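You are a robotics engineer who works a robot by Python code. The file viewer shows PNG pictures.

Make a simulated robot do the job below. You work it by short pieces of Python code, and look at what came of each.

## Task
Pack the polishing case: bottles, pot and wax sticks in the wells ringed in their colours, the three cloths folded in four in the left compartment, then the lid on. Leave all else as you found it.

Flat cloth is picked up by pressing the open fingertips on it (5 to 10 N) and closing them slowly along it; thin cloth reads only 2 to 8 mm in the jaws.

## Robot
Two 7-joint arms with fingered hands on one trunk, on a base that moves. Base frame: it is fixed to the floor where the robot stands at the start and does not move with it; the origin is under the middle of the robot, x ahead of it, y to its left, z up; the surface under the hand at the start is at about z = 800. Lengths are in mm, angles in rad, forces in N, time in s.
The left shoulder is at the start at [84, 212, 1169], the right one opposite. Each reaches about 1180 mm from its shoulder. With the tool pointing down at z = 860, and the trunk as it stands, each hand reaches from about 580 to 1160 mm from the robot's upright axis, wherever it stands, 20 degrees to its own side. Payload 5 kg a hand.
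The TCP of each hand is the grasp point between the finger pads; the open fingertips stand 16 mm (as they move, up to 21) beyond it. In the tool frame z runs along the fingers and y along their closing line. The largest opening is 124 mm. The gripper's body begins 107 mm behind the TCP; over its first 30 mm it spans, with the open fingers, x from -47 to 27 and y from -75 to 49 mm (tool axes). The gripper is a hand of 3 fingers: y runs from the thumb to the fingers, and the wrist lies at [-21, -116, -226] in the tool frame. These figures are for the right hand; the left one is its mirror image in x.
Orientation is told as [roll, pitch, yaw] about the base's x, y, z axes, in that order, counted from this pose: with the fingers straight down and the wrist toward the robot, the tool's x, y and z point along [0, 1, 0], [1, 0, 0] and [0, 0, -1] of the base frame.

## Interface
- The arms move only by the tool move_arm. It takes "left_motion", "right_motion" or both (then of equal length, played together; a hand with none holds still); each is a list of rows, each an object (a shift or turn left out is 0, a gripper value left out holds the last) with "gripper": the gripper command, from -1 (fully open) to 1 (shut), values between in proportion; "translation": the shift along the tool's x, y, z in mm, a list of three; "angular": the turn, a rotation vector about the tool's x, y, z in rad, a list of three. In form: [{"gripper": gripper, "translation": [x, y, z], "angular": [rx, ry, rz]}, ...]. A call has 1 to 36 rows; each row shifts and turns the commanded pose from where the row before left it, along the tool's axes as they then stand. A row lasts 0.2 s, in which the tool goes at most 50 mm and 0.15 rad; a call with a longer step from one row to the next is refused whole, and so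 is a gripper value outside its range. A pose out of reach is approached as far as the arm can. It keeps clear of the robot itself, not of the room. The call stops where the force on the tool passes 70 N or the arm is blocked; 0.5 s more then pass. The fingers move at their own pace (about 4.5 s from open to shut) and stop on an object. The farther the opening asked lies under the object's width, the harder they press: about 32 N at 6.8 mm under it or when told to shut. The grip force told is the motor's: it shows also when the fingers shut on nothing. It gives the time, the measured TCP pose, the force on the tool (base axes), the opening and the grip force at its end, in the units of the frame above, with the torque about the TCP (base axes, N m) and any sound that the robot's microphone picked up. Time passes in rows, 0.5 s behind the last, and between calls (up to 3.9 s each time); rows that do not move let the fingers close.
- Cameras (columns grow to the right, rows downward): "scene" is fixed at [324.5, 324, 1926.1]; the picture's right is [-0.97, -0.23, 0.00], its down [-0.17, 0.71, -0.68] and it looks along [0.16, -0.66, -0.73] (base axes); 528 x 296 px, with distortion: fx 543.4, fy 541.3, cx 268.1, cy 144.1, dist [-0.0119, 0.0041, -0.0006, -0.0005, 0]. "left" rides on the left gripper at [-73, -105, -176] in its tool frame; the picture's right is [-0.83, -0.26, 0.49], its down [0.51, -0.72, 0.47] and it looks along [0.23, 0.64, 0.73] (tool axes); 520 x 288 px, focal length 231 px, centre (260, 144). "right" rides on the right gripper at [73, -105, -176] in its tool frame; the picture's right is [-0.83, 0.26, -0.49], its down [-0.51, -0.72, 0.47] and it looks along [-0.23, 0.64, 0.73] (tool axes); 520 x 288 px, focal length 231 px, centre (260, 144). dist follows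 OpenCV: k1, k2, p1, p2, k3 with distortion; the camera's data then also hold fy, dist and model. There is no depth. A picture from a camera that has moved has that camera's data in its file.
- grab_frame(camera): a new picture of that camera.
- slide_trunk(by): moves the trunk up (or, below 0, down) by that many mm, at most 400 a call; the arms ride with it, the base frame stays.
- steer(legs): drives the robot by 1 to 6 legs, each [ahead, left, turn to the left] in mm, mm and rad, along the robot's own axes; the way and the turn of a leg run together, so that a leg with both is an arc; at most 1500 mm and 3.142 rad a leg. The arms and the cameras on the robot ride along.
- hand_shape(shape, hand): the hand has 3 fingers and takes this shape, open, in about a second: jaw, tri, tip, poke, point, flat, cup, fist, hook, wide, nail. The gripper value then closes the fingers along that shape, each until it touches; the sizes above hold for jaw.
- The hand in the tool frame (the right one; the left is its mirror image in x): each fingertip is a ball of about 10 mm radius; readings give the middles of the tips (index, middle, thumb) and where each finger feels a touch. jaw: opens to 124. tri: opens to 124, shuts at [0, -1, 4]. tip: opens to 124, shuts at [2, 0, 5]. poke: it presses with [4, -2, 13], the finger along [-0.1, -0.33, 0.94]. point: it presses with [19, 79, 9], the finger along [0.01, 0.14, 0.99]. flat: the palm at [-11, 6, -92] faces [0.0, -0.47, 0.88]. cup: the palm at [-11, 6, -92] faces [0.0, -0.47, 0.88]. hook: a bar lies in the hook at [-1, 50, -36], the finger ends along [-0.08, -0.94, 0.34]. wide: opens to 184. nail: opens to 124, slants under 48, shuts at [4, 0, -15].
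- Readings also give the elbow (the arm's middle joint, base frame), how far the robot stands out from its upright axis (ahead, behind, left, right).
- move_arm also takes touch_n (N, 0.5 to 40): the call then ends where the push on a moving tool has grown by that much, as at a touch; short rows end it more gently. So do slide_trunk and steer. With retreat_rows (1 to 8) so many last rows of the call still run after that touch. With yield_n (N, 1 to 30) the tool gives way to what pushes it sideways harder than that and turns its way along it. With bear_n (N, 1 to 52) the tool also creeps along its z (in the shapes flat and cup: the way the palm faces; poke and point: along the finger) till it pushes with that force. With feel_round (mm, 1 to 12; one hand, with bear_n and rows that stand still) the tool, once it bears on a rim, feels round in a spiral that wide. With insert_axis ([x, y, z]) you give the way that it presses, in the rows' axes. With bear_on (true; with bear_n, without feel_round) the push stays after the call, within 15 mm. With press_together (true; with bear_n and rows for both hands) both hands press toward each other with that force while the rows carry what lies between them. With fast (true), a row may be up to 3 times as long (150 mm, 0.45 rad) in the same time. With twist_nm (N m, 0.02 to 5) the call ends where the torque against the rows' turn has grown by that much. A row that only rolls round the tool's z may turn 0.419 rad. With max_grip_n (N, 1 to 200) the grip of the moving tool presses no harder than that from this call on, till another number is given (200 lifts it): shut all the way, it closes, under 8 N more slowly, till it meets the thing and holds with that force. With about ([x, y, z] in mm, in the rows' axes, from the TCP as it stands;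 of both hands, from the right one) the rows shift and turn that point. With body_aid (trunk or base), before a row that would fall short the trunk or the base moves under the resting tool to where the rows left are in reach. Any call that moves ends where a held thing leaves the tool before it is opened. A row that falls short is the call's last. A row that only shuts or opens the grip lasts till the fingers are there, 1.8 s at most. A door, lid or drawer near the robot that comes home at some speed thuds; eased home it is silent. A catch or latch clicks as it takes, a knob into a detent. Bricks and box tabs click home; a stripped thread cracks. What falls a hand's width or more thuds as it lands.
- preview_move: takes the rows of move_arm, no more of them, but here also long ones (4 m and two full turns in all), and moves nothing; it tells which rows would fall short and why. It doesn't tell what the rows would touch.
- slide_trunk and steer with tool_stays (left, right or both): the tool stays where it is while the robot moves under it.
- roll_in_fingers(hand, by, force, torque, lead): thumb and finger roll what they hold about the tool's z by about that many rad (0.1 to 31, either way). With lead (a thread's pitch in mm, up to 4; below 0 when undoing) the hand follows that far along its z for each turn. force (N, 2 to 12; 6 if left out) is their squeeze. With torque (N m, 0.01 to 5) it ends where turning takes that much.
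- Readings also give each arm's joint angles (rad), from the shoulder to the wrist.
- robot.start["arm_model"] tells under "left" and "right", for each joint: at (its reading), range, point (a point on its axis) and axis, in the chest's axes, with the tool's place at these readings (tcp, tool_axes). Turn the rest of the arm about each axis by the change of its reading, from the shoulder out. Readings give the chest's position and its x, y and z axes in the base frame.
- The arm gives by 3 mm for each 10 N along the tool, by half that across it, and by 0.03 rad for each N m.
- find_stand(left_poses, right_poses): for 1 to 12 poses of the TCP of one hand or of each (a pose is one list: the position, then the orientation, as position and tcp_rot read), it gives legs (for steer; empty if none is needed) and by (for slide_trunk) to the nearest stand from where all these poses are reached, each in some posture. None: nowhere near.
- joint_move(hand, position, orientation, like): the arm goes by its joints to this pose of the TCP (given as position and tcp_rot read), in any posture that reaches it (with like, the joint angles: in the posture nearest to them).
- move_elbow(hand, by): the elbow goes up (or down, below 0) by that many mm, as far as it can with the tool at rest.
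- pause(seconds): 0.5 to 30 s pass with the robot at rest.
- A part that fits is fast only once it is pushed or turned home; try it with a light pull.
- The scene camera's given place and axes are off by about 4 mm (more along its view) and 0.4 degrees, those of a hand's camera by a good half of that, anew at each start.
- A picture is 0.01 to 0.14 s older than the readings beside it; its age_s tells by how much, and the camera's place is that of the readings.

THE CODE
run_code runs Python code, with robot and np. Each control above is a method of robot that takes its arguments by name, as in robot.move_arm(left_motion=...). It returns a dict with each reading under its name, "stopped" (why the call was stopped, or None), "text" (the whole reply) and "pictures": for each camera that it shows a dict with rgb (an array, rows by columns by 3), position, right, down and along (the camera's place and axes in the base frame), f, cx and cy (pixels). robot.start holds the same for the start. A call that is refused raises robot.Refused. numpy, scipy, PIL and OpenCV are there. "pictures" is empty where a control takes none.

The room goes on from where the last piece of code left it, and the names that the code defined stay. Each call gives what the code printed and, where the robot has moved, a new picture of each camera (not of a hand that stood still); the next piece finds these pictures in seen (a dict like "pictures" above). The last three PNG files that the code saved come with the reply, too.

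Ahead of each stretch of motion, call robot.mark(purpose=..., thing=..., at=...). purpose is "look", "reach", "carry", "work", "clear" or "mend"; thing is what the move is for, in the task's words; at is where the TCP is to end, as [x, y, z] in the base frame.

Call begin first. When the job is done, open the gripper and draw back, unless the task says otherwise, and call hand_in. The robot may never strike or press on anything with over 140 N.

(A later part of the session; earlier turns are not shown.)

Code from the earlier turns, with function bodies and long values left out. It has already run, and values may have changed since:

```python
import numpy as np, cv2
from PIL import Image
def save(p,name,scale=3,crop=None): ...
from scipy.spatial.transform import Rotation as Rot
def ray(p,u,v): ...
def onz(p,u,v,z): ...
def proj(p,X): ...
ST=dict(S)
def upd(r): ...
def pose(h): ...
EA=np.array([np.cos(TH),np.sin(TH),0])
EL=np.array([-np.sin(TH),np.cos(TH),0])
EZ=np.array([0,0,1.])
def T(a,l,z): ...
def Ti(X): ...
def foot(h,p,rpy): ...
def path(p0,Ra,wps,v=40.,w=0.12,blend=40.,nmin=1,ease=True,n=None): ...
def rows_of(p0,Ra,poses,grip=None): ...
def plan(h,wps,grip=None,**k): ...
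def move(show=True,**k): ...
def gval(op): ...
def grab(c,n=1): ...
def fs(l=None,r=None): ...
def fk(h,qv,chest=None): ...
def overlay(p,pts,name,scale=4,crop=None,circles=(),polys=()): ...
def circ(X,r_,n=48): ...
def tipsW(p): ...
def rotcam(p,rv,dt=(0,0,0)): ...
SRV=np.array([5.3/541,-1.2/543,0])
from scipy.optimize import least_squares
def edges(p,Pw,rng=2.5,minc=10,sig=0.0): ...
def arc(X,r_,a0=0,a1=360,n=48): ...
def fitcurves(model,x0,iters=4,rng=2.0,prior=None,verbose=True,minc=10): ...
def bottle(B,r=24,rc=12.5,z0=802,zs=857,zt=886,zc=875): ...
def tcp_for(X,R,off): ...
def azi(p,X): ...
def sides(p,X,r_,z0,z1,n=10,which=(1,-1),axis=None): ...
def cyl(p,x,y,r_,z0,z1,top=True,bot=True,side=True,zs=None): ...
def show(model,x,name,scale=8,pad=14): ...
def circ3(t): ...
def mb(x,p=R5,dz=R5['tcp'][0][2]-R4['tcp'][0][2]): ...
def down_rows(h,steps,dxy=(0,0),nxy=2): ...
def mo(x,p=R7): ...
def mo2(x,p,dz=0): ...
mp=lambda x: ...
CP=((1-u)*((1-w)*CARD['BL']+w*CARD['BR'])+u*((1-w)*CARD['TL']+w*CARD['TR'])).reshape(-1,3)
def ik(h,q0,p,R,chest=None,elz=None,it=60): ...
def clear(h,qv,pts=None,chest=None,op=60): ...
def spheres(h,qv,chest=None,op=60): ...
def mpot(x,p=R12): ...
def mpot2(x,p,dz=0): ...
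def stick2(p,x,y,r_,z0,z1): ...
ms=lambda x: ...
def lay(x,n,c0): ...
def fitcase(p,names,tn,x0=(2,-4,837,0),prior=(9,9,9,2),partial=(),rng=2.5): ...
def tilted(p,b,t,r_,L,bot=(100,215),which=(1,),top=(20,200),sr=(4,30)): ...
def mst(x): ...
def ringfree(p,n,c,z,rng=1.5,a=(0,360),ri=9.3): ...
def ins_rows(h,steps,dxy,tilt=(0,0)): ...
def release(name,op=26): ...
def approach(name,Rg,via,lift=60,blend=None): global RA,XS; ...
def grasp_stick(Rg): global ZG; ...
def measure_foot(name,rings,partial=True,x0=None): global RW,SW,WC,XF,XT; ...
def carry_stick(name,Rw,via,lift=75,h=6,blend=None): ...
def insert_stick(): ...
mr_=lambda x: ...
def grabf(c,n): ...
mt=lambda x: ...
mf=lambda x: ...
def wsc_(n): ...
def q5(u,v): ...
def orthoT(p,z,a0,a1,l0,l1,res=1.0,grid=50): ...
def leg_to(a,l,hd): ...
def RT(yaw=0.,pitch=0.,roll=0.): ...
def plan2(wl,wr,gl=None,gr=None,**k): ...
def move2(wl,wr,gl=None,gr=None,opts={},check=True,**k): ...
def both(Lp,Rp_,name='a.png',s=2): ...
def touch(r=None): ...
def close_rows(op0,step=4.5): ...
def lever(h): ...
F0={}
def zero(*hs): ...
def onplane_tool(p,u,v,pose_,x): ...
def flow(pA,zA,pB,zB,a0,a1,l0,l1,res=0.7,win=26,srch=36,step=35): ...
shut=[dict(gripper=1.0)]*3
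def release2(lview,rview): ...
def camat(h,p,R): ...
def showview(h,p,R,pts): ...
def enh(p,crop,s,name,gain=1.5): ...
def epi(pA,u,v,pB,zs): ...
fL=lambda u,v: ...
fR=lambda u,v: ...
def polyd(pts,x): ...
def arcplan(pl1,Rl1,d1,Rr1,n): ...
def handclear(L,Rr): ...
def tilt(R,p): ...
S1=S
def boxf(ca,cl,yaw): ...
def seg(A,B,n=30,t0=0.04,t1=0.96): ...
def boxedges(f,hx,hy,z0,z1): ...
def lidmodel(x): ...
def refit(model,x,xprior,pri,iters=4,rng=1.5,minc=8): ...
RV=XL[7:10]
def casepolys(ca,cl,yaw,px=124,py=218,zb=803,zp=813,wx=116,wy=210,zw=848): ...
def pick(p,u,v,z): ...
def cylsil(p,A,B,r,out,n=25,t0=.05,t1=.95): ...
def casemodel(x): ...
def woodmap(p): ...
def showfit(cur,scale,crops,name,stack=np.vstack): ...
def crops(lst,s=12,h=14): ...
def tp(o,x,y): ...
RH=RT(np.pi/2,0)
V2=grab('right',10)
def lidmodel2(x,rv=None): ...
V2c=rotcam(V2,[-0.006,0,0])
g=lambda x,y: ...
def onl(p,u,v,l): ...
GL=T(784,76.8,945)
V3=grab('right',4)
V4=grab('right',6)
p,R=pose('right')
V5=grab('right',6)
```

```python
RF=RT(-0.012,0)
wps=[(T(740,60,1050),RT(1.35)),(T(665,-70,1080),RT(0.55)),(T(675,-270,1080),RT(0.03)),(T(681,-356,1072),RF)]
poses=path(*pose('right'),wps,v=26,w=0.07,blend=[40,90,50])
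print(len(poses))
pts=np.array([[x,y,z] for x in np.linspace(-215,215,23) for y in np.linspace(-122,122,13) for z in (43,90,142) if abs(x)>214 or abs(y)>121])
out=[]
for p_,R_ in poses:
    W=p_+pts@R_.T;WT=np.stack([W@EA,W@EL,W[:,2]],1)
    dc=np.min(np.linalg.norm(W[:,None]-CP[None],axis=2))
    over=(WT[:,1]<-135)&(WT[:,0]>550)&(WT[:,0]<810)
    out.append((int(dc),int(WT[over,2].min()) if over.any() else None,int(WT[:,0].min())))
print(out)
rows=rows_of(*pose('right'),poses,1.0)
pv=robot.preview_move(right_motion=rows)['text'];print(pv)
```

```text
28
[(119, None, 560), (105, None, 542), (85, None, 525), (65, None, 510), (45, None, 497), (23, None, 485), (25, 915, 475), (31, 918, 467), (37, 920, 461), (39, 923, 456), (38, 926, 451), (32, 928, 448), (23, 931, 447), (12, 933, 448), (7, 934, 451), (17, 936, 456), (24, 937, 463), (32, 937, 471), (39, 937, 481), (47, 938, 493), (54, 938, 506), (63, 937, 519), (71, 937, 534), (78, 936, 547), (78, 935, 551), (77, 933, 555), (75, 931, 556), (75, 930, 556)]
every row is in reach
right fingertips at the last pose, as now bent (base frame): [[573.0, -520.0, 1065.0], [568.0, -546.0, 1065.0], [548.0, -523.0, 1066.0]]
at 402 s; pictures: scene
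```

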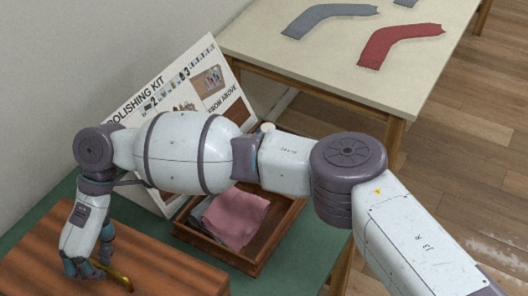

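```python
def lidclear(poses):
    out=[]
    for p_,R_ in poses:
        W=p_+pts@R_.T;WT=np.stack([W@EA,W@EL,W[:,2]],1)
        dc=np.min(np.linalg.norm(W[:,None]-CP[None],axis=2))
        over=(WT[:,1]<-135)&(WT[:,0]>550)&(WT[:,0]<810)
        out.append((int(dc),int(WT[over,2].min()) if over.any() else None,int(WT[:,0].min())))
    return out
wps=[(T(690,85,1050),RT(1.35)),(T(615,-30,1082),RT(0.5)),(T(660,-260,1082),RT(0.03)),(T(681,-356,1072),RF)]
poses=path(*pose('right'),wps,v=27,w=0.07,blend=[40,80,50])
print(len(poses),lidclear(poses))
rows=rows_of(*pose('right'),poses,1.0)
pv=robot.preview_move(right_motion=rows)['text'];print(pv)
qv=ST['right_joint angles'];o=[]
for p_,R_ in poses:
    qv,e=ik('right',qv,p_,R_);o.append(clear('right',qv,p_+pts@R_.T)[0])
print(o)
```

```text
31 [(123, None, 557), (117, None, 533), (106, None, 506), (97, None, 484), (85, None, 468), (72, None, 452), (68, None, 438), (74, None, 427), (84, 918, 418), (90, 920, 413), (94, 923, 408), (94, 926, 403), (90, 929, 400), (82, 931, 400), (69, 934, 401), (56, 936, 405), (58, 937, 411), (65, 938, 418), (70, 939, 426), (74, 939, 436), (77, 940, 449), (80, 940, 462), (82, 940, 477), (85, 940, 492), (88, 939, 507), (91, 939, 523), (91, 938, 535), (86, 936, 543), (81, 933, 551), (77, 931, 554), (75, 930, 556)]
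every row is in reach
right fingertips at the last pose, as now bent (base frame): [[573.0, -520.0, 1065.0], [568.0, -546.0, 1065.0], [547.0, -523.0, 1066.0]]
[80, 80, 80, 80, 80, 80, 80, 80, 80, 80, 80, 80, 80, 80, 80, 80, 80, 80, 80, 80, 80, 80, 80, 80, 80, 80, 80, 80, 80, 80, 80]
at 402 s; pictures: scene
```

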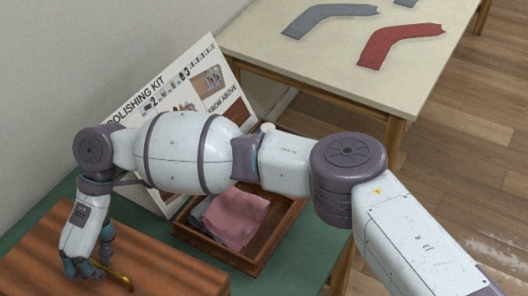

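```python
r=move(right_motion=rows);touch()
V6=grab('right',8);S6=grab('scene',12)
save(V6,'a.png',2);save(S6,'b.png',4,crop=(130,70,410,296))
```

```text
t 408.8 stopped: None
  right [560.5, -528.0, 1070.3] T [ 682.466 -356.63  1070.3  ] [0.002, -0.007, -0.283] F [0.0, 0.4, -6.2] M [-0.11, 0.05, -0.06] open 0.0 grip 32.1 elbow [55.0, -307.1, 1355.9]
   left_fingertips: [[-7.5, 39.0, 4.8], [15.0, 40.7, 5.2], [0.0, -40.9, 2.7]]
   right_fingertips: [[7.6, 5.1, 3.9], [-15.9, 6.1, 1.7], [-4.5, -0.1, -1.0]]
   right_touch: [[7.3, 9.4, -16.8], -, -]
at 409 s; pictures: scene, right, a.png, b.png
```

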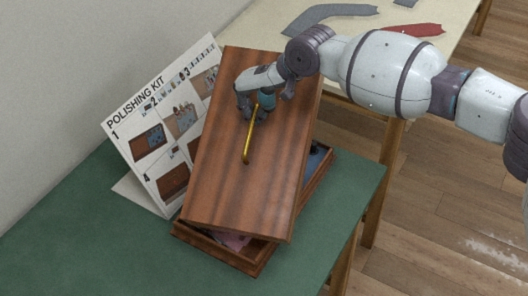

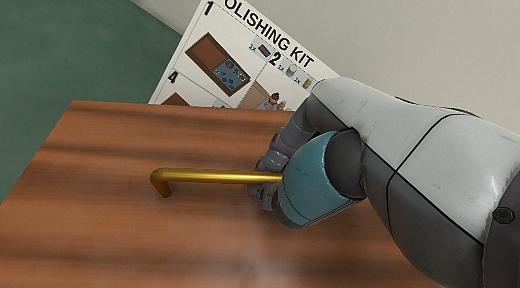

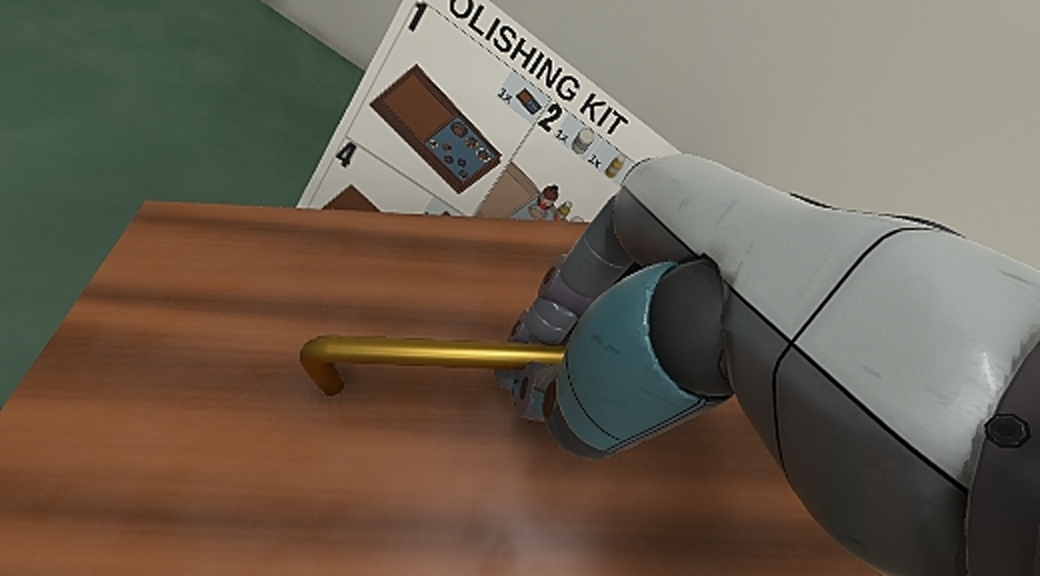

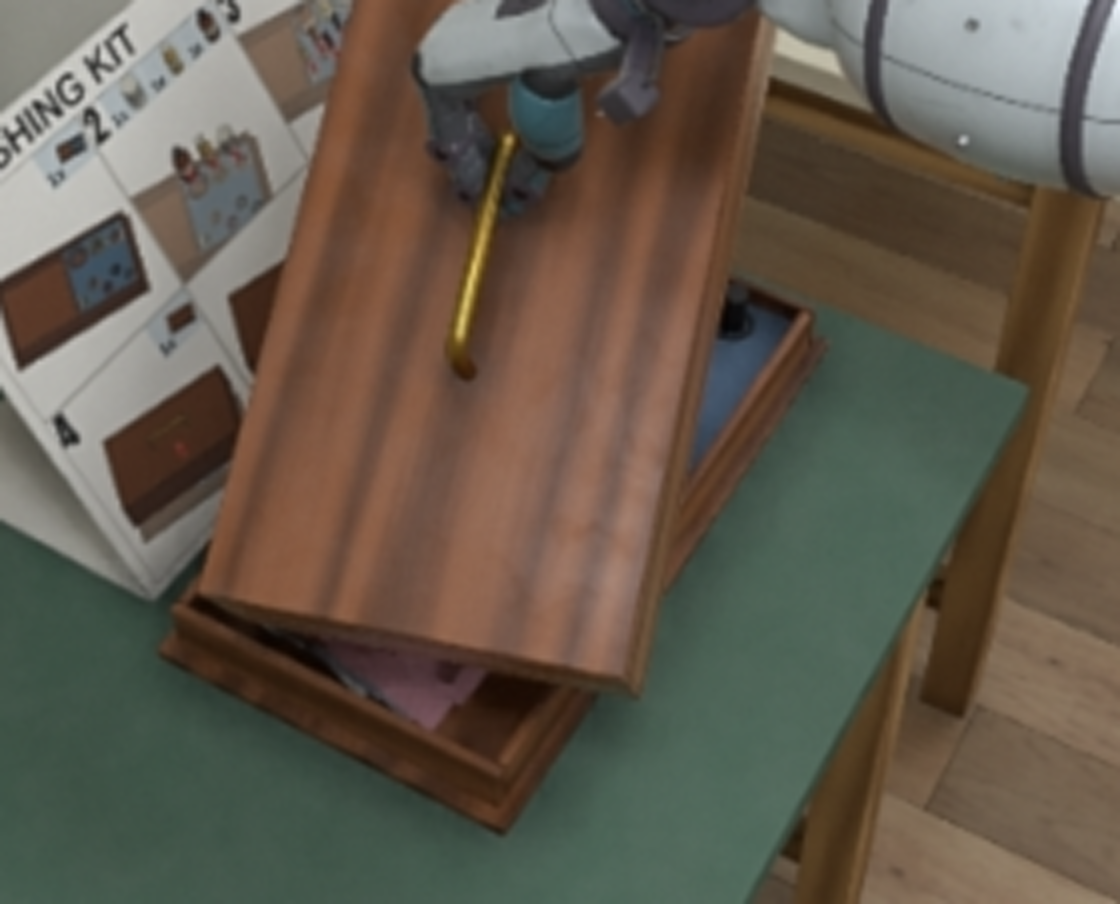

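```python
r=upd(robot.grab_frame(camera='right'));V6=grab('right',4);S6=grab('scene',6);S6c=rotcam(S6,SRV)
save(S6,'a.png',4,crop=(140,30,380,290))
print(ST['clock'],ST['right_ft_force'],ST['right_moment'],ST['right_fingertips'],ST['right_touch'])
save(V6,'b.png',2)
```

```text
408.8 [0.0, 0.4, -6.2] [-0.11, 0.05, -0.06] [[7.6, 5.1, 3.9], [-15.9, 6.1, 1.7], [-4.5, -0.1, -1.0]] [[7.3, 9.4, -16.8], None, None]
at 409 s; pictures: a.png, b.png
```

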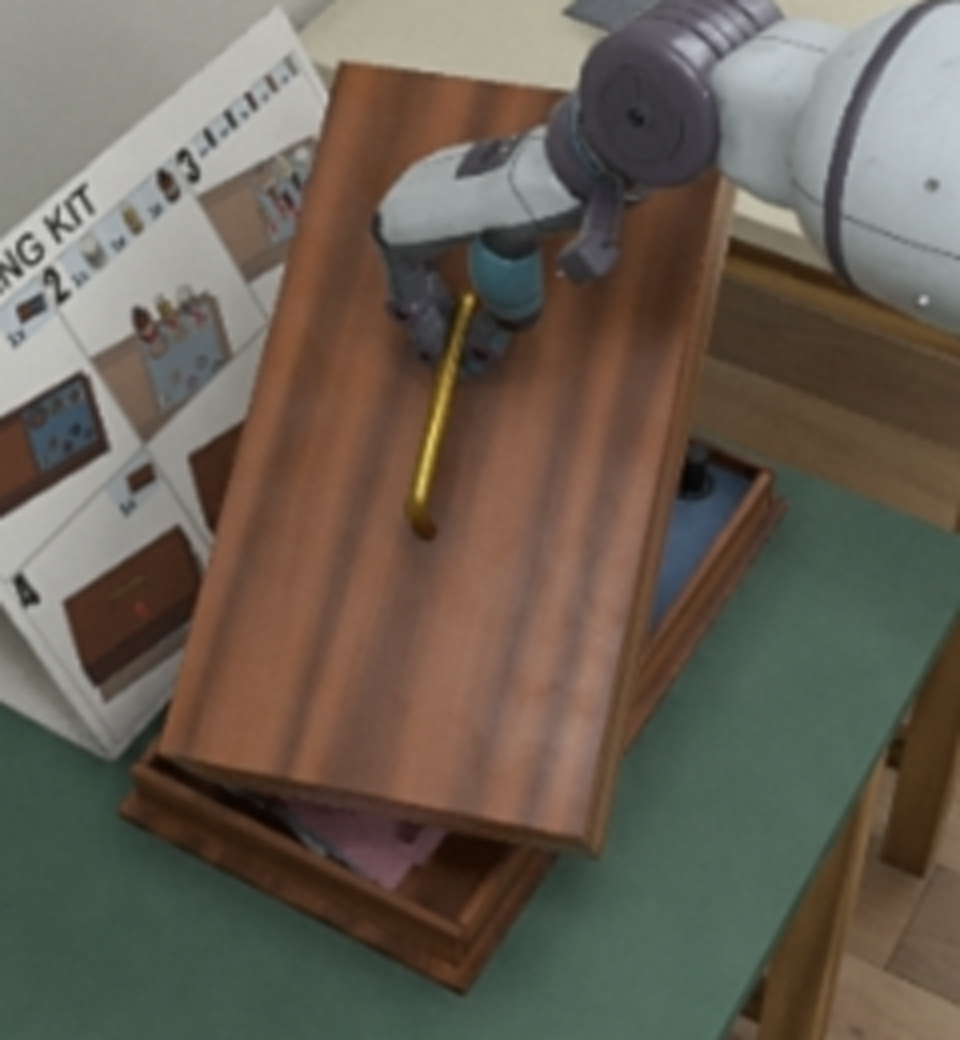

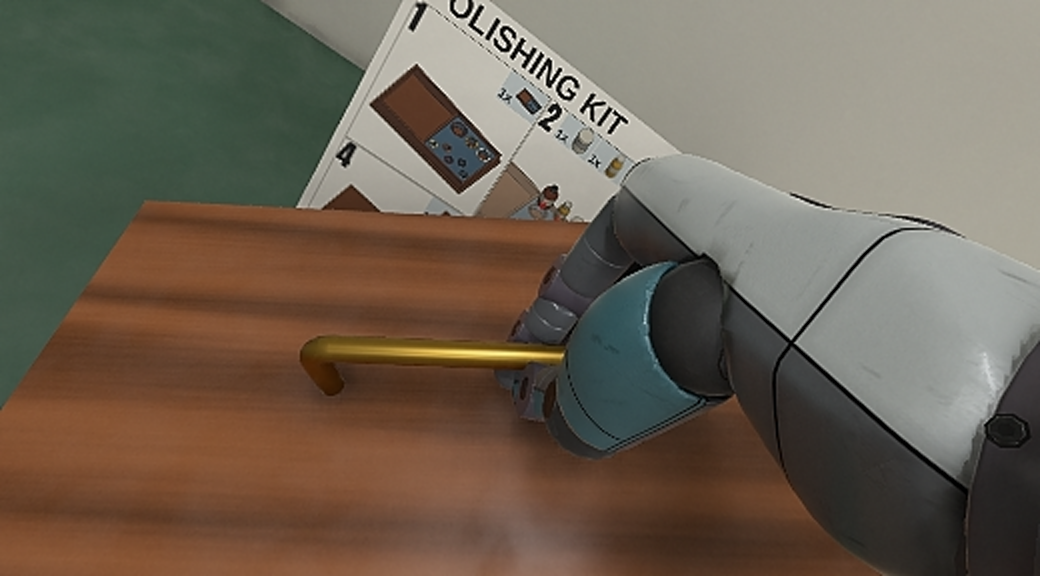

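```python
HX,HY,HH,HB,HL=215.,122.,99.5,41.5,65.7
def lidpose(x):
    # lid frame: u left, v far, w up, origin in the middle of the top face; x=(a,l,z,yaw,roll(left end up),pitch(far edge down))
    B=np.stack([EA,EL,EZ],1);R=B@Rot.from_euler('ZXY',x[3:6]).as_matrix();o=T(*x[:3])
    return lambda u,v,w: o+R@np.array([v,u,w])
sS=lambda x,y:np.array([140+(x+.5)/4-.5,30+(y+.5)/4-.5]);sR=lambda x,y:np.array([(x+.5)/2-.5,(y+.5)/2-.5])
def lineres(p,A,B,uv):
    a_,b_=proj(p,np.array([A,B]));d=(b_-a_)/np.linalg.norm(b_-a_);return (uv-a_)@np.array([d[1],-d[0]])
def res6(x):
    f=lidpose(x);o=[]
    for X,uv in [(f(HX,HY,0),sS(160,752)),(f(HX,-HY,0),sS(585,838)),(f(-HX,HY,0),sS(340,63)),(f(HX,-HY,-HH),sS(602,857)),(f(HL,0,0),sS(427,533))]: o+=list(0.5*(proj(S6c,X)-uv))
    for X,uv in [(f(HX,HY,0),sR(144,201)),(f(HL,0,0),sR(333,386))]: o+=list(proj(V6,X)-uv)
    o+=[lineres(V6,f(HX,HY,0),f(HX,0,0),sR(0,410)),lineres(V6,f(HX,HY,0),f(0,HY,0),sR(585,222)),lineres(V6,f(HL,0,HB),f(0,0,HB),sR(380,350)),lineres(V6,f(HL,0,HB),f(0,0,HB),sR(550,355))]
    return np.array(o)
s=least_squares(res6,[680,-340,1040,0.1,-0.3,0]);print(s.x,np.round(s.fun,1));X6=s.x
f=lidpose(X6);p,R=pose('right')
for nm,X in [('far-left bottom',f(HX,HY,-HH)),('near-left bottom',f(HX,-HY,-HH)),('far-right bottom',f(-HX,HY,-HH)),('near-right bottom',f(-HX,-HY,-HH)),('far-right top',f(-HX,HY,0)),('bar mid',f(0,0,HB)),('bar right end',f(-HL,0,HB))]: print(nm,np.round(Ti(X)),'tool',np.round(R.T@(X-p)))
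W=np.array([f(u,v,w) for u in np.linspace(-HX,HX,40) for v in(HY,) for w in (0,-50,-HH)]);print('card',np.min(np.linalg.norm(W[:,None]-CP[None],axis=2)))
# did the case or the card move?
A=S1['rgb'].astype(float);B=S6['rgb'].astype(float)
Image.fromarray(np.hstack([cv2.resize(i[110:290,90:345].astype(np.uint8),None,fx=3,fy=3,interpolation=cv2.INTER_CUBIC) for i in (S6['rgb'],np.clip(128+3*(B-A),0,255))])).save('a.png')
```

```text
[ 683.859 -340.567 1033.338    0.278   -0.459    0.029] [-0.4 -0.9 -0.2 -1.2 -0.8 -0.1 -0.1 -0.5 -0.2 -0.6 -0.1  0.1 -0.8 -0.1 -0.2  0.3 -0.2  0.4]
far-left bottom [ 758. -166.  846.] tool [191.  72. 225.]
near-left bottom [ 523. -230.  852.] tool [ 124. -163.  217.]
far-right bottom [ 864. -537. 1036.] tool [-179.  183.   35.]
near-right bottom [ 628. -601. 1043.] tool [-245.  -52.   27.]
far-right top [ 854. -494. 1125.] tool [-136.  174.  -54.]
bar mid [ 680. -323. 1071.] tool [34. -3. -0.]
bar right end [ 696. -379. 1100.] tool [-22.  14. -29.]
card 72.12474854530174
at 409 s; pictures: a.png
```

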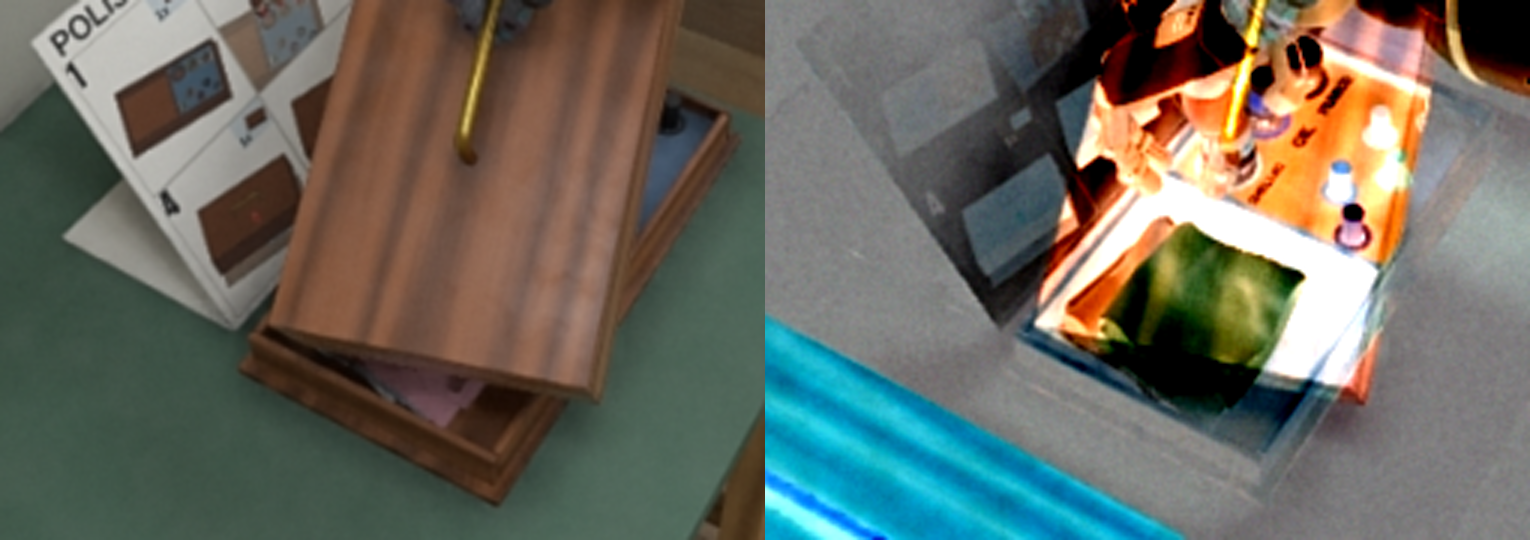

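```python
robot.mark(purpose='mend',thing='lid',at=[float(x) for x in T(690,140,931)])
p,R=pose('right')
rows=plan('right',[(p+np.array([0,0,75.]),RF)],1.0,v=7)
pv=robot.preview_move(right_motion=rows)['text'];print(len(rows),pv)
r=move(right_motion=rows);touch()
V7=grab('right',2);S7_=grab('scene',4)
save(V7,'a.png',2);save(S7_,'b.png',4,crop=(140,10,380,290))
```

```text
13 every row is in reach
right fingertips at the last pose, as now bent (base frame): [[566.0, -522.0, 1141.0], [561.0, -545.0, 1143.0], [558.0, -532.0, 1146.0]]
t 411.7 stopped: None
  right [560.0, -528.4, 1145.7] T [ 682.093 -357.15  1145.7  ] [0.004, 0.005, -0.283] F [0.1, 0.2, -6.2] M [-0.08, 0.07, -0.02] open 0.0 grip 31.8 elbow [52.9, -306.9, 1367.8]
   left_fingertips: [[-7.5, 39.0, 4.8], [15.0, 40.7, 5.2], [0.0, -40.9, 2.7]]
   right_fingertips: [[7.6, 5.1, 3.9], [-15.8, 7.3, 2.3], [-4.5, -0.1, -1.0]]
   right_touch: [[7.4, 9.3, -16.1], -, -]
at 412 s; pictures: scene, right, a.png, b.png
```

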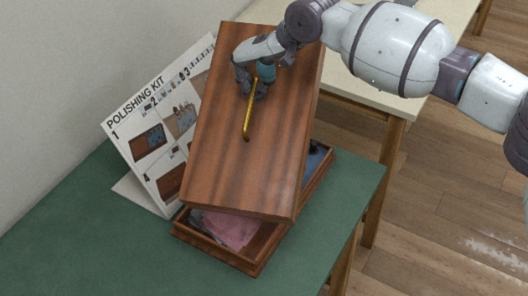

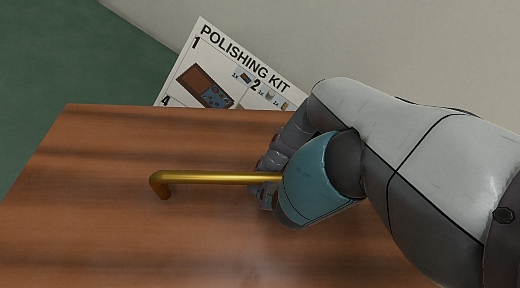

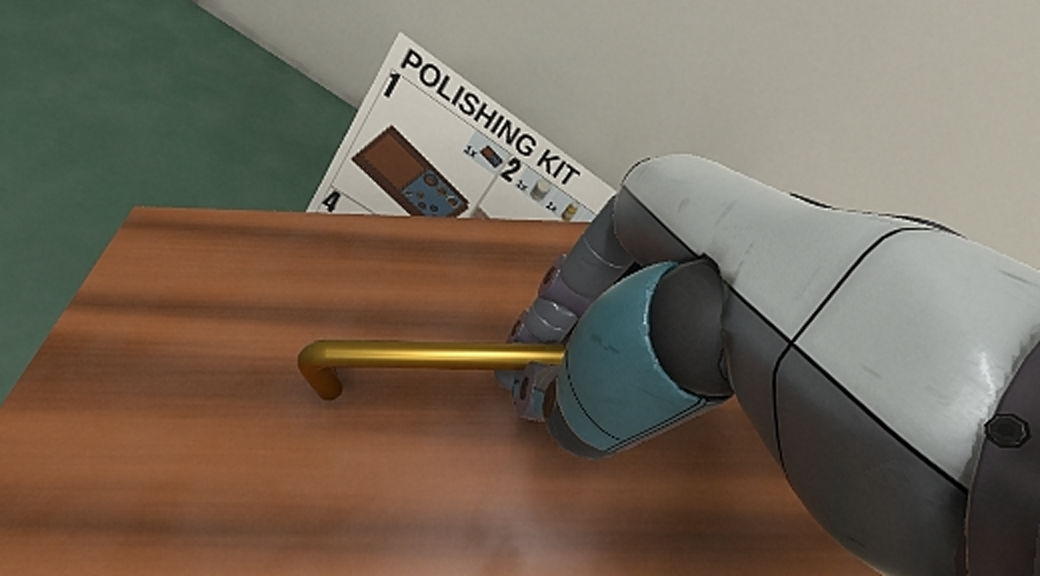

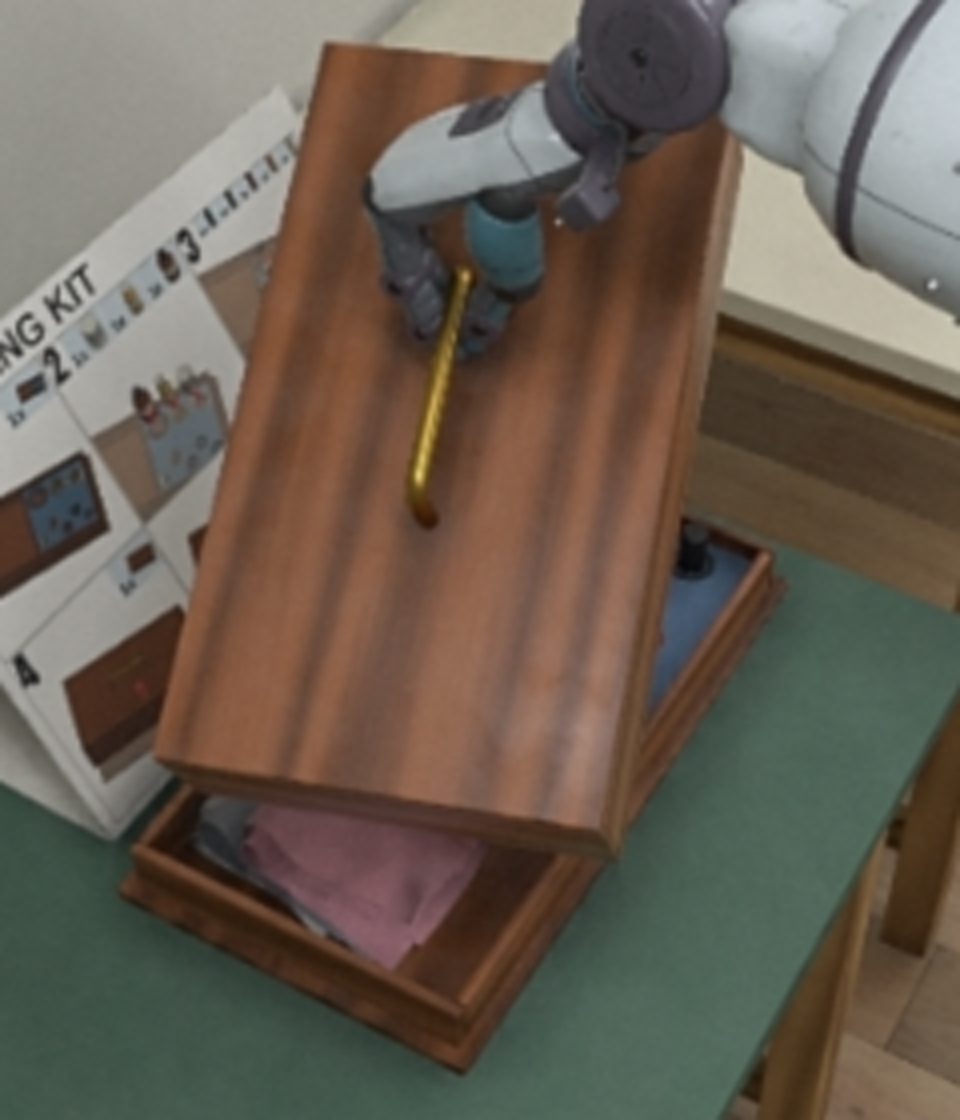

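```python
def smooth(h,wps,n,**k):
    P=path(*pose(h),wps,n=400,ease=False,**k);t=np.arange(1,n+1)/n;s_=t-np.sin(2*np.pi*t)/(2*np.pi)
    return [P[int(np.clip(round(x*400)-1,0,399))] for x in s_]
RD=RT(-0.29,0)
poses=smooth('right',[(T(670,-60,1140),RT(-0.15)),(T(690,225,1062),RD)],30,v=25,blend=120)
rows=rows_of(*pose('right'),poses,1.0)
print(max(np.linalg.norm(x['translation']) for x in rows));pv=robot.preview_move(right_motion=rows)['text'];print(pv)
if 'every row' in pv:
    r=move(right_motion=rows);touch()
    V8=grab('right',2);S8_=grab('scene',6);L8_=grab('left',3)
    both(L8_,V8,'a.png');save(S8_,'b.png',3,crop=(0,90,380,296))
```

```text
39.713702615619454
every row is in reach
right fingertips at the last pose, as now bent (base frame): [[733.0, 33.0, 1056.0], [723.0, 13.0, 1058.0], [723.0, 27.0, 1061.0]]
t 418.0 stopped: None
  right [725.8, 29.9, 1060.0] T [ 690.631  225.186 1060.   ] [-0.003, -0.002, -0.558] F [-0.1, 0.2, -6.4] M [-0.05, 0.05, -0.02] open 0.0 grip 31.7 elbow [306.9, -240.9, 1320.8]
   left_fingertips: [[-7.5, 39.0, 4.8], [15.0, 40.7, 5.2], [0.0, -40.9, 2.7]]
   right_fingertips: [[7.6, 5.1, 3.9], [-16.0, 6.7, 2.9], [-4.5, -0.1, -1.0]]
   right_touch: [[6.9, 9.1, -16.2], -, -]
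at 418 s; pictures: scene, right, a.png, b.png
```

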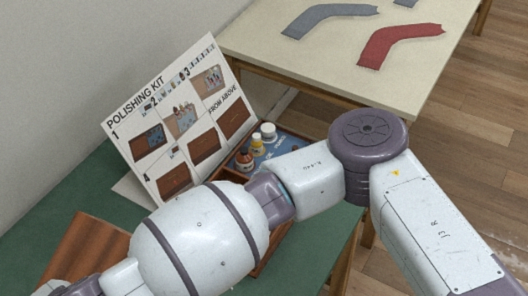

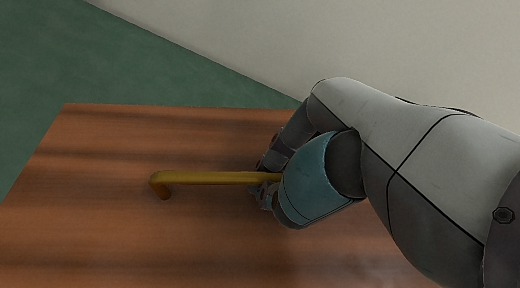

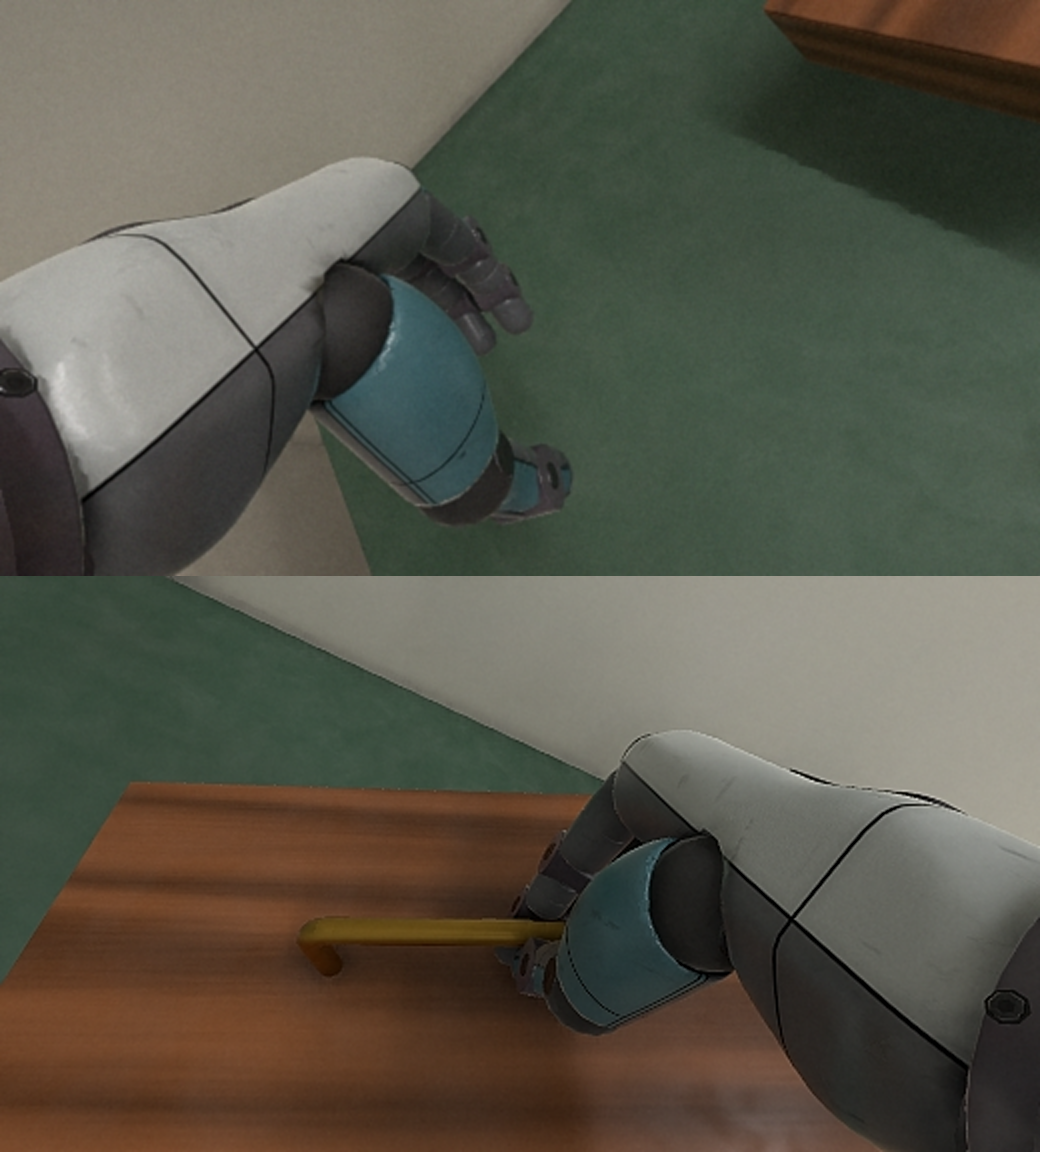

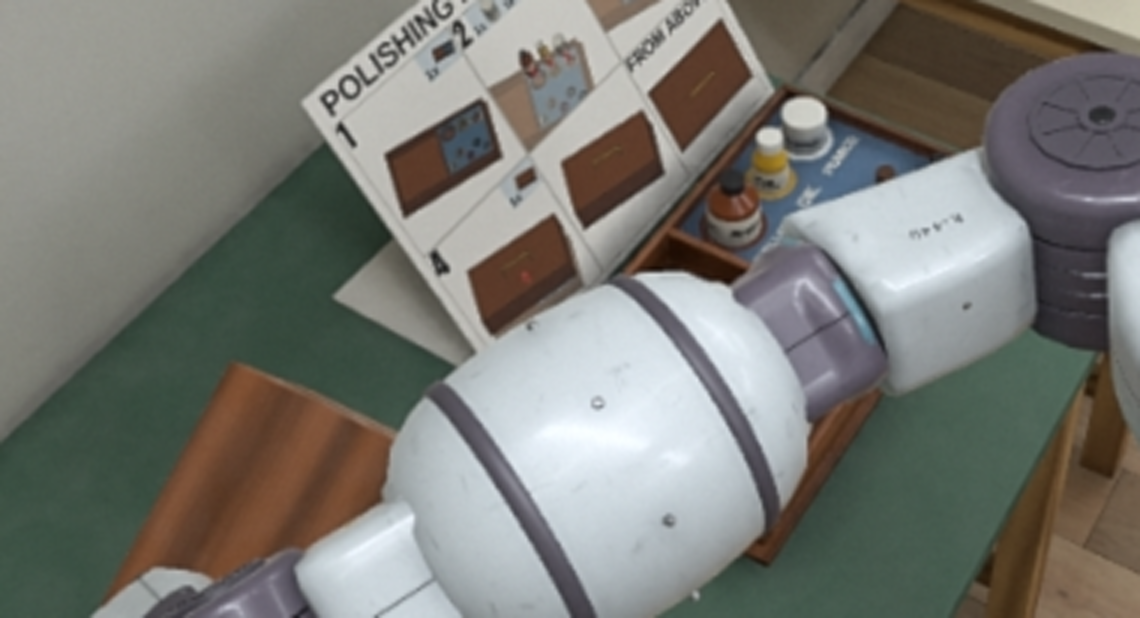

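```python
wps=[(T(690,225,1024),RD),(T(690,195,995),RD),(T(690,165,963),RD),(T(690,144,931),RD),(T(690,143,925),RD)]
poses=smooth('right',wps,26,v=10,blend=6)
rows=rows_of(*pose('right'),poses,1.0)
r=move(right_motion=rows+[dict()]);touch()
V9=grab('right',6);L9_=grab('left',3);S9_=grab('scene',6)
both(L9_,V9,'a.png');save(S9_,'b.png',3,crop=(0,90,380,296))
```

```text
t 423.7 stopped: None
  right [703.5, -48.9, 925.3] T [690.486 143.292 925.3  ] [0.005, -0.005, -0.569] F [-0.1, -0.1, -5.3] M [0.07, -0.01, 0.01] open 0.0 grip 31.6 elbow [252.1, -258.8, 1275.1]
   left_fingertips: [[-7.5, 39.0, 4.8], [15.0, 40.7, 5.2], [0.0, -40.9, 2.7]]
   right_fingertips: [[7.6, 5.1, 3.9], [-14.8, 8.2, 2.8], [-5.1, 0.9, -0.9]]
   right_touch: [[6.0, 9.1, -19.2], -, -]
at 424 s; pictures: scene, right, a.png, b.png
```

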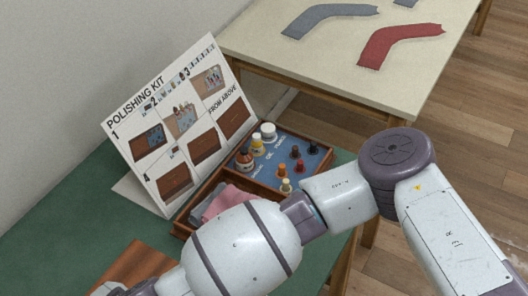

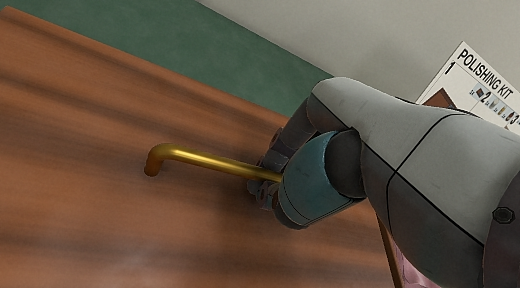

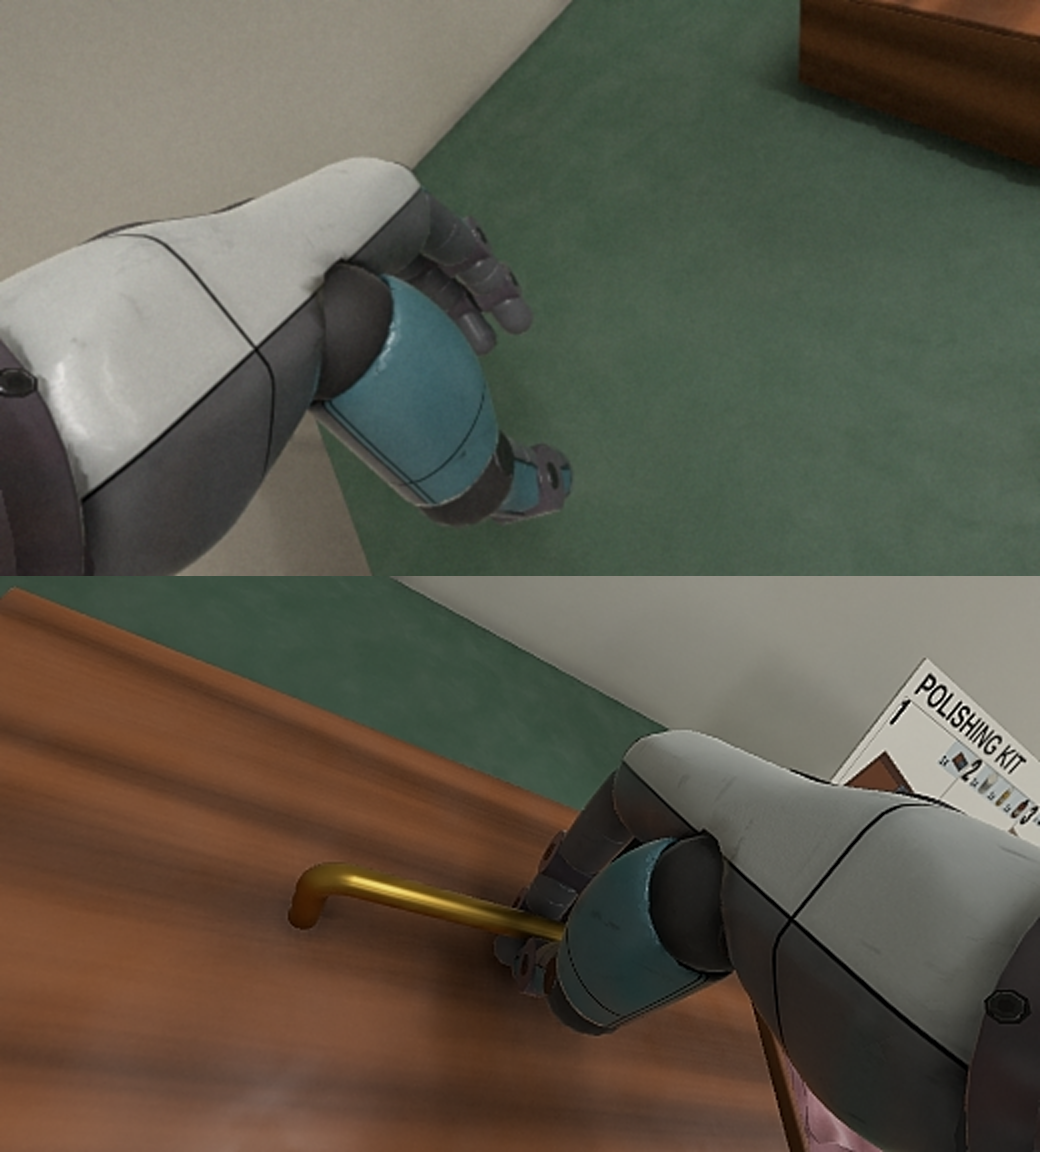

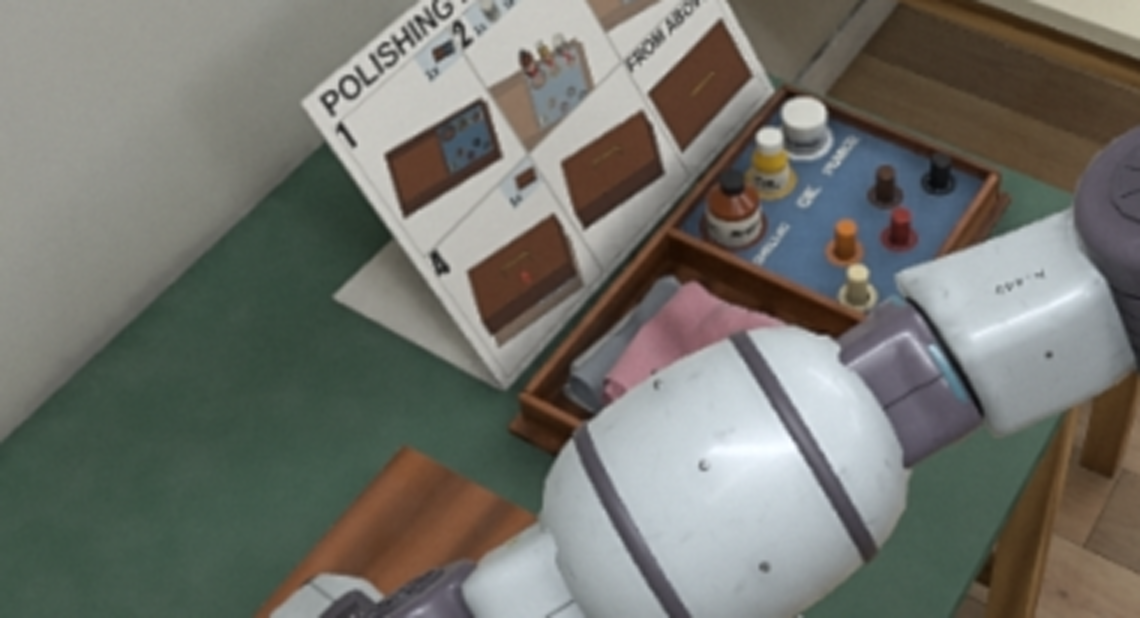

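```python
def lidfit(p,x0,segs,extra=(),pri=(20,20,20,.2,.2,.2),rng=2.0,iters=4,verbose=True):
    def mdl(x):
        f=lidpose(x);o=[]
        for A,B in segs: o.append((p,seg(f(*A),f(*B),25,0,1)))
        for (A,B) in extra:
            for sg in(1,-1):
                up=np.cross(f(*B)-f(*A),f(*A)-p['position'])*sg
                o.append((p,cylsil(p,f(*A),f(*B),6,up,12,0,1)))
        return o
    x=refit(mdl,np.array(x0,float),np.array(x0,float),np.array(pri,float),iters=iters,rng=rng)
    return x,mdl
def res9(x):
    f=lidpose(x);o=[]
    for X,uv in [(f(HX,HY,0),sR(14,589-576)),(f(HL,0,0),sR(302,916-576))]: o+=list(proj(V9,X)-uv)
    o+=[lineres(V9,f(HX,HY,0),f(0,HY,0),sR(570,808-576)),lineres(V9,f(HL,0,HB),f(0,0,HB),sR(400,891-576)),lineres(V9,f(HL,0,HB),f(0,0,HB),sR(540,924-576)),
        lineres(V9,f(-HX,HY,0),f(-HX,0,0),sR(750,1002-576)),lineres(V9,f(-HX,HY,0),f(-HX,0,0),sR(790,1150-576))]
    return np.array(o+[x[5]*100])
s=least_squares(res9,[690,170,905,0,0,0]);print(s.x,np.round(s.fun,1));X9=s.x
f=lidpose(X9);print([np.round(Ti(f(u,v,-HH)),1) for u in(HX,-HX) for v in(HY,-HY)])
p,R=pose('right');print('bar in tool',R.T@(f(-30,0,HB)-p))
```

```text
[697.646 171.634 904.289  -0.003  -0.007   0.006] [ 0.   0.1  0.   0.1 -0.9 -0.5  0.9  0.2  0.   0.6]
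[array([819.7, 385.6, 802.6]), array([575.7, 386.3, 804.1]), array([818.4, -44.4, 805.5]), array([574.4, -43.6, 807. ])]
bar in tool [  0.911   7.506 -20.647]
at 424 s; pictures: none, as the robot has not moved
```

```python
p,R=pose('right')
r=move(right_motion=plan('right',[(p+np.array([0,0,-3.5]),RD)],1.0,n=2,ease=False)+[dict(gripper=gval(36))]*2)
touch()
if ST['right_opening']>22:
    GL=T(697.6,171.6,943.5);RG2=RT(-0.003,0)
    robot.mark(purpose='mend',thing='lid',at=[float(x) for x in GL])
    r=move(right_motion=plan('right',[(GL,RG2)],gval(36),n=6));zero('right')
V10=grab('right',8);save(V10,'a.png',2)
```

```text
t 425.9 stopped: None
  right [702.9, -48.3, 922.5] T [689.746 143.707 922.5  ] [-0.002, 0.002, -0.569] F [-0.1, 0.2, 0.1] M [-0.03, -0.01, -0.01] open 33.2 grip 0.1 elbow [254.0, -257.9, 1274.1]
   left_fingertips: [[-7.5, 39.0, 4.8], [15.0, 40.7, 5.2], [0.0, -40.9, 2.7]]
   right_fingertips: [[9.8, 26.2, 5.1], [-16.2, 28.3, 5.1], [-0.2, -29.1, 3.7]]
t 428.3 stopped: None
  right [717.1, -24.2, 942.2] T [696.895 170.75  942.2  ] [0.0, 0.004, -0.279] F [0.0, 0.2, 0.1] M [-0.04, 0.02, -0.02] open 33.2 grip 0.0 elbow [254.0, -261.0, 1290.1]
at 428 s; pictures: scene, right, a.png
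```

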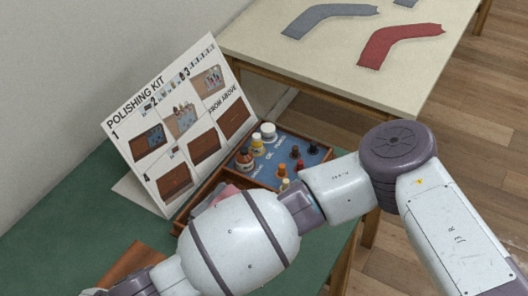

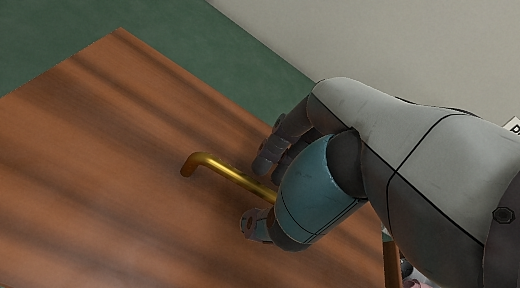

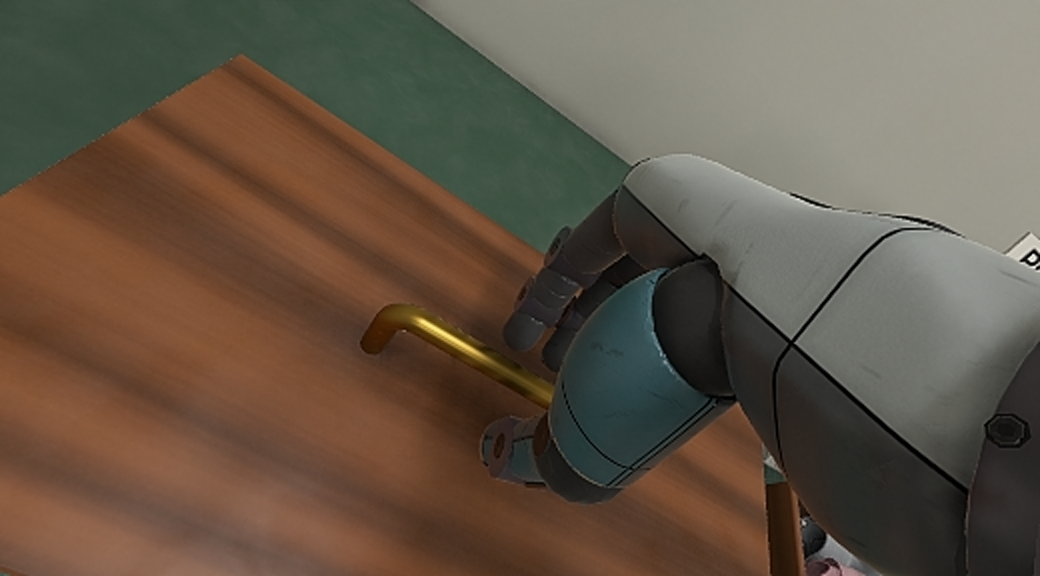

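```python
SEG=[((HX,-5,0),(HX,HY-5,0)),((HX-5,HY,0),(35,HY,0)),((-HX,70,0),(-HX,100,0))]
EXT=[((HL,0,3),(HL,0,22))]
def intool(x,pic):
    f=lidpose(x);p,R=pic['tcp'];o=f(0,0,HB);u=f(1,0,HB)-o;w=f(0,0,HB+1)-o
    return np.round(R.T@(o-p),1),np.round(R.T@u,3),np.round(R.T@w,3)
def r10(x):
    f=lidpose(x);o=[]
    for X,uv in [(f(HX,HY,0),sR(241,53)),(f(HL,0,0),sR(372,343))]: o+=list(proj(V10,X)-uv)
    o+=[lineres(V10,f(HX,HY,0),f(0,HY,0),sR(540,250)),lineres(V10,f(HX,HY,0),f(HX,0,0),sR(0,196)),lineres(V10,f(HL,0,HB),f(0,0,HB),sR(450,339)),lineres(V10,f(HL,0,HB),f(0,0,HB),sR(540,391)),
        lineres(V10,f(-HX,HY,0),f(-HX,0,0),sR(763,460))]
    return np.array(o+[x[5]*1000,x[4]*1000])
s=least_squares(r10,[697,171,903,0,0,0]);print(s.x,np.round(s.fun,1));X10=s.x;print(intool(X10,V10))
x,m=lidfit(V10,X10,SEG,EXT,pri=(20,20,20,.2,.002,.002));print(x,intool(x,V10));X10b=x
showfit(m(x),2,[(0,0,520,288)],'a.png')
enh(V10,(160,130,320,260),6,'b.png',1.7)
```

```text
[697.073 172.613 902.817  -0.017   0.     -0.   ] [ 0.1  0.7 -1.4  0.1  0.1 -0.3 -0.4 -0.6 -0.9 -0.1  0.3]
(array([ 1.9,  0.2, -2.1]), array([ 1.   ,  0.012, -0.   ]), array([-0.   , -0.004, -1.   ]))
[(25, -0.11), (25, 0.01), (11, -0.05), (12, 0.37), (12, -0.27)]
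[695.177 171.6   903.903  -0.017   0.004  -0.   ] (array([ 0.7, -1.8, -3.2]), array([ 1.   ,  0.012, -0.005]), array([-0.004, -0.005, -1.   ]))
at 428 s; pictures: a.png, b.png
```

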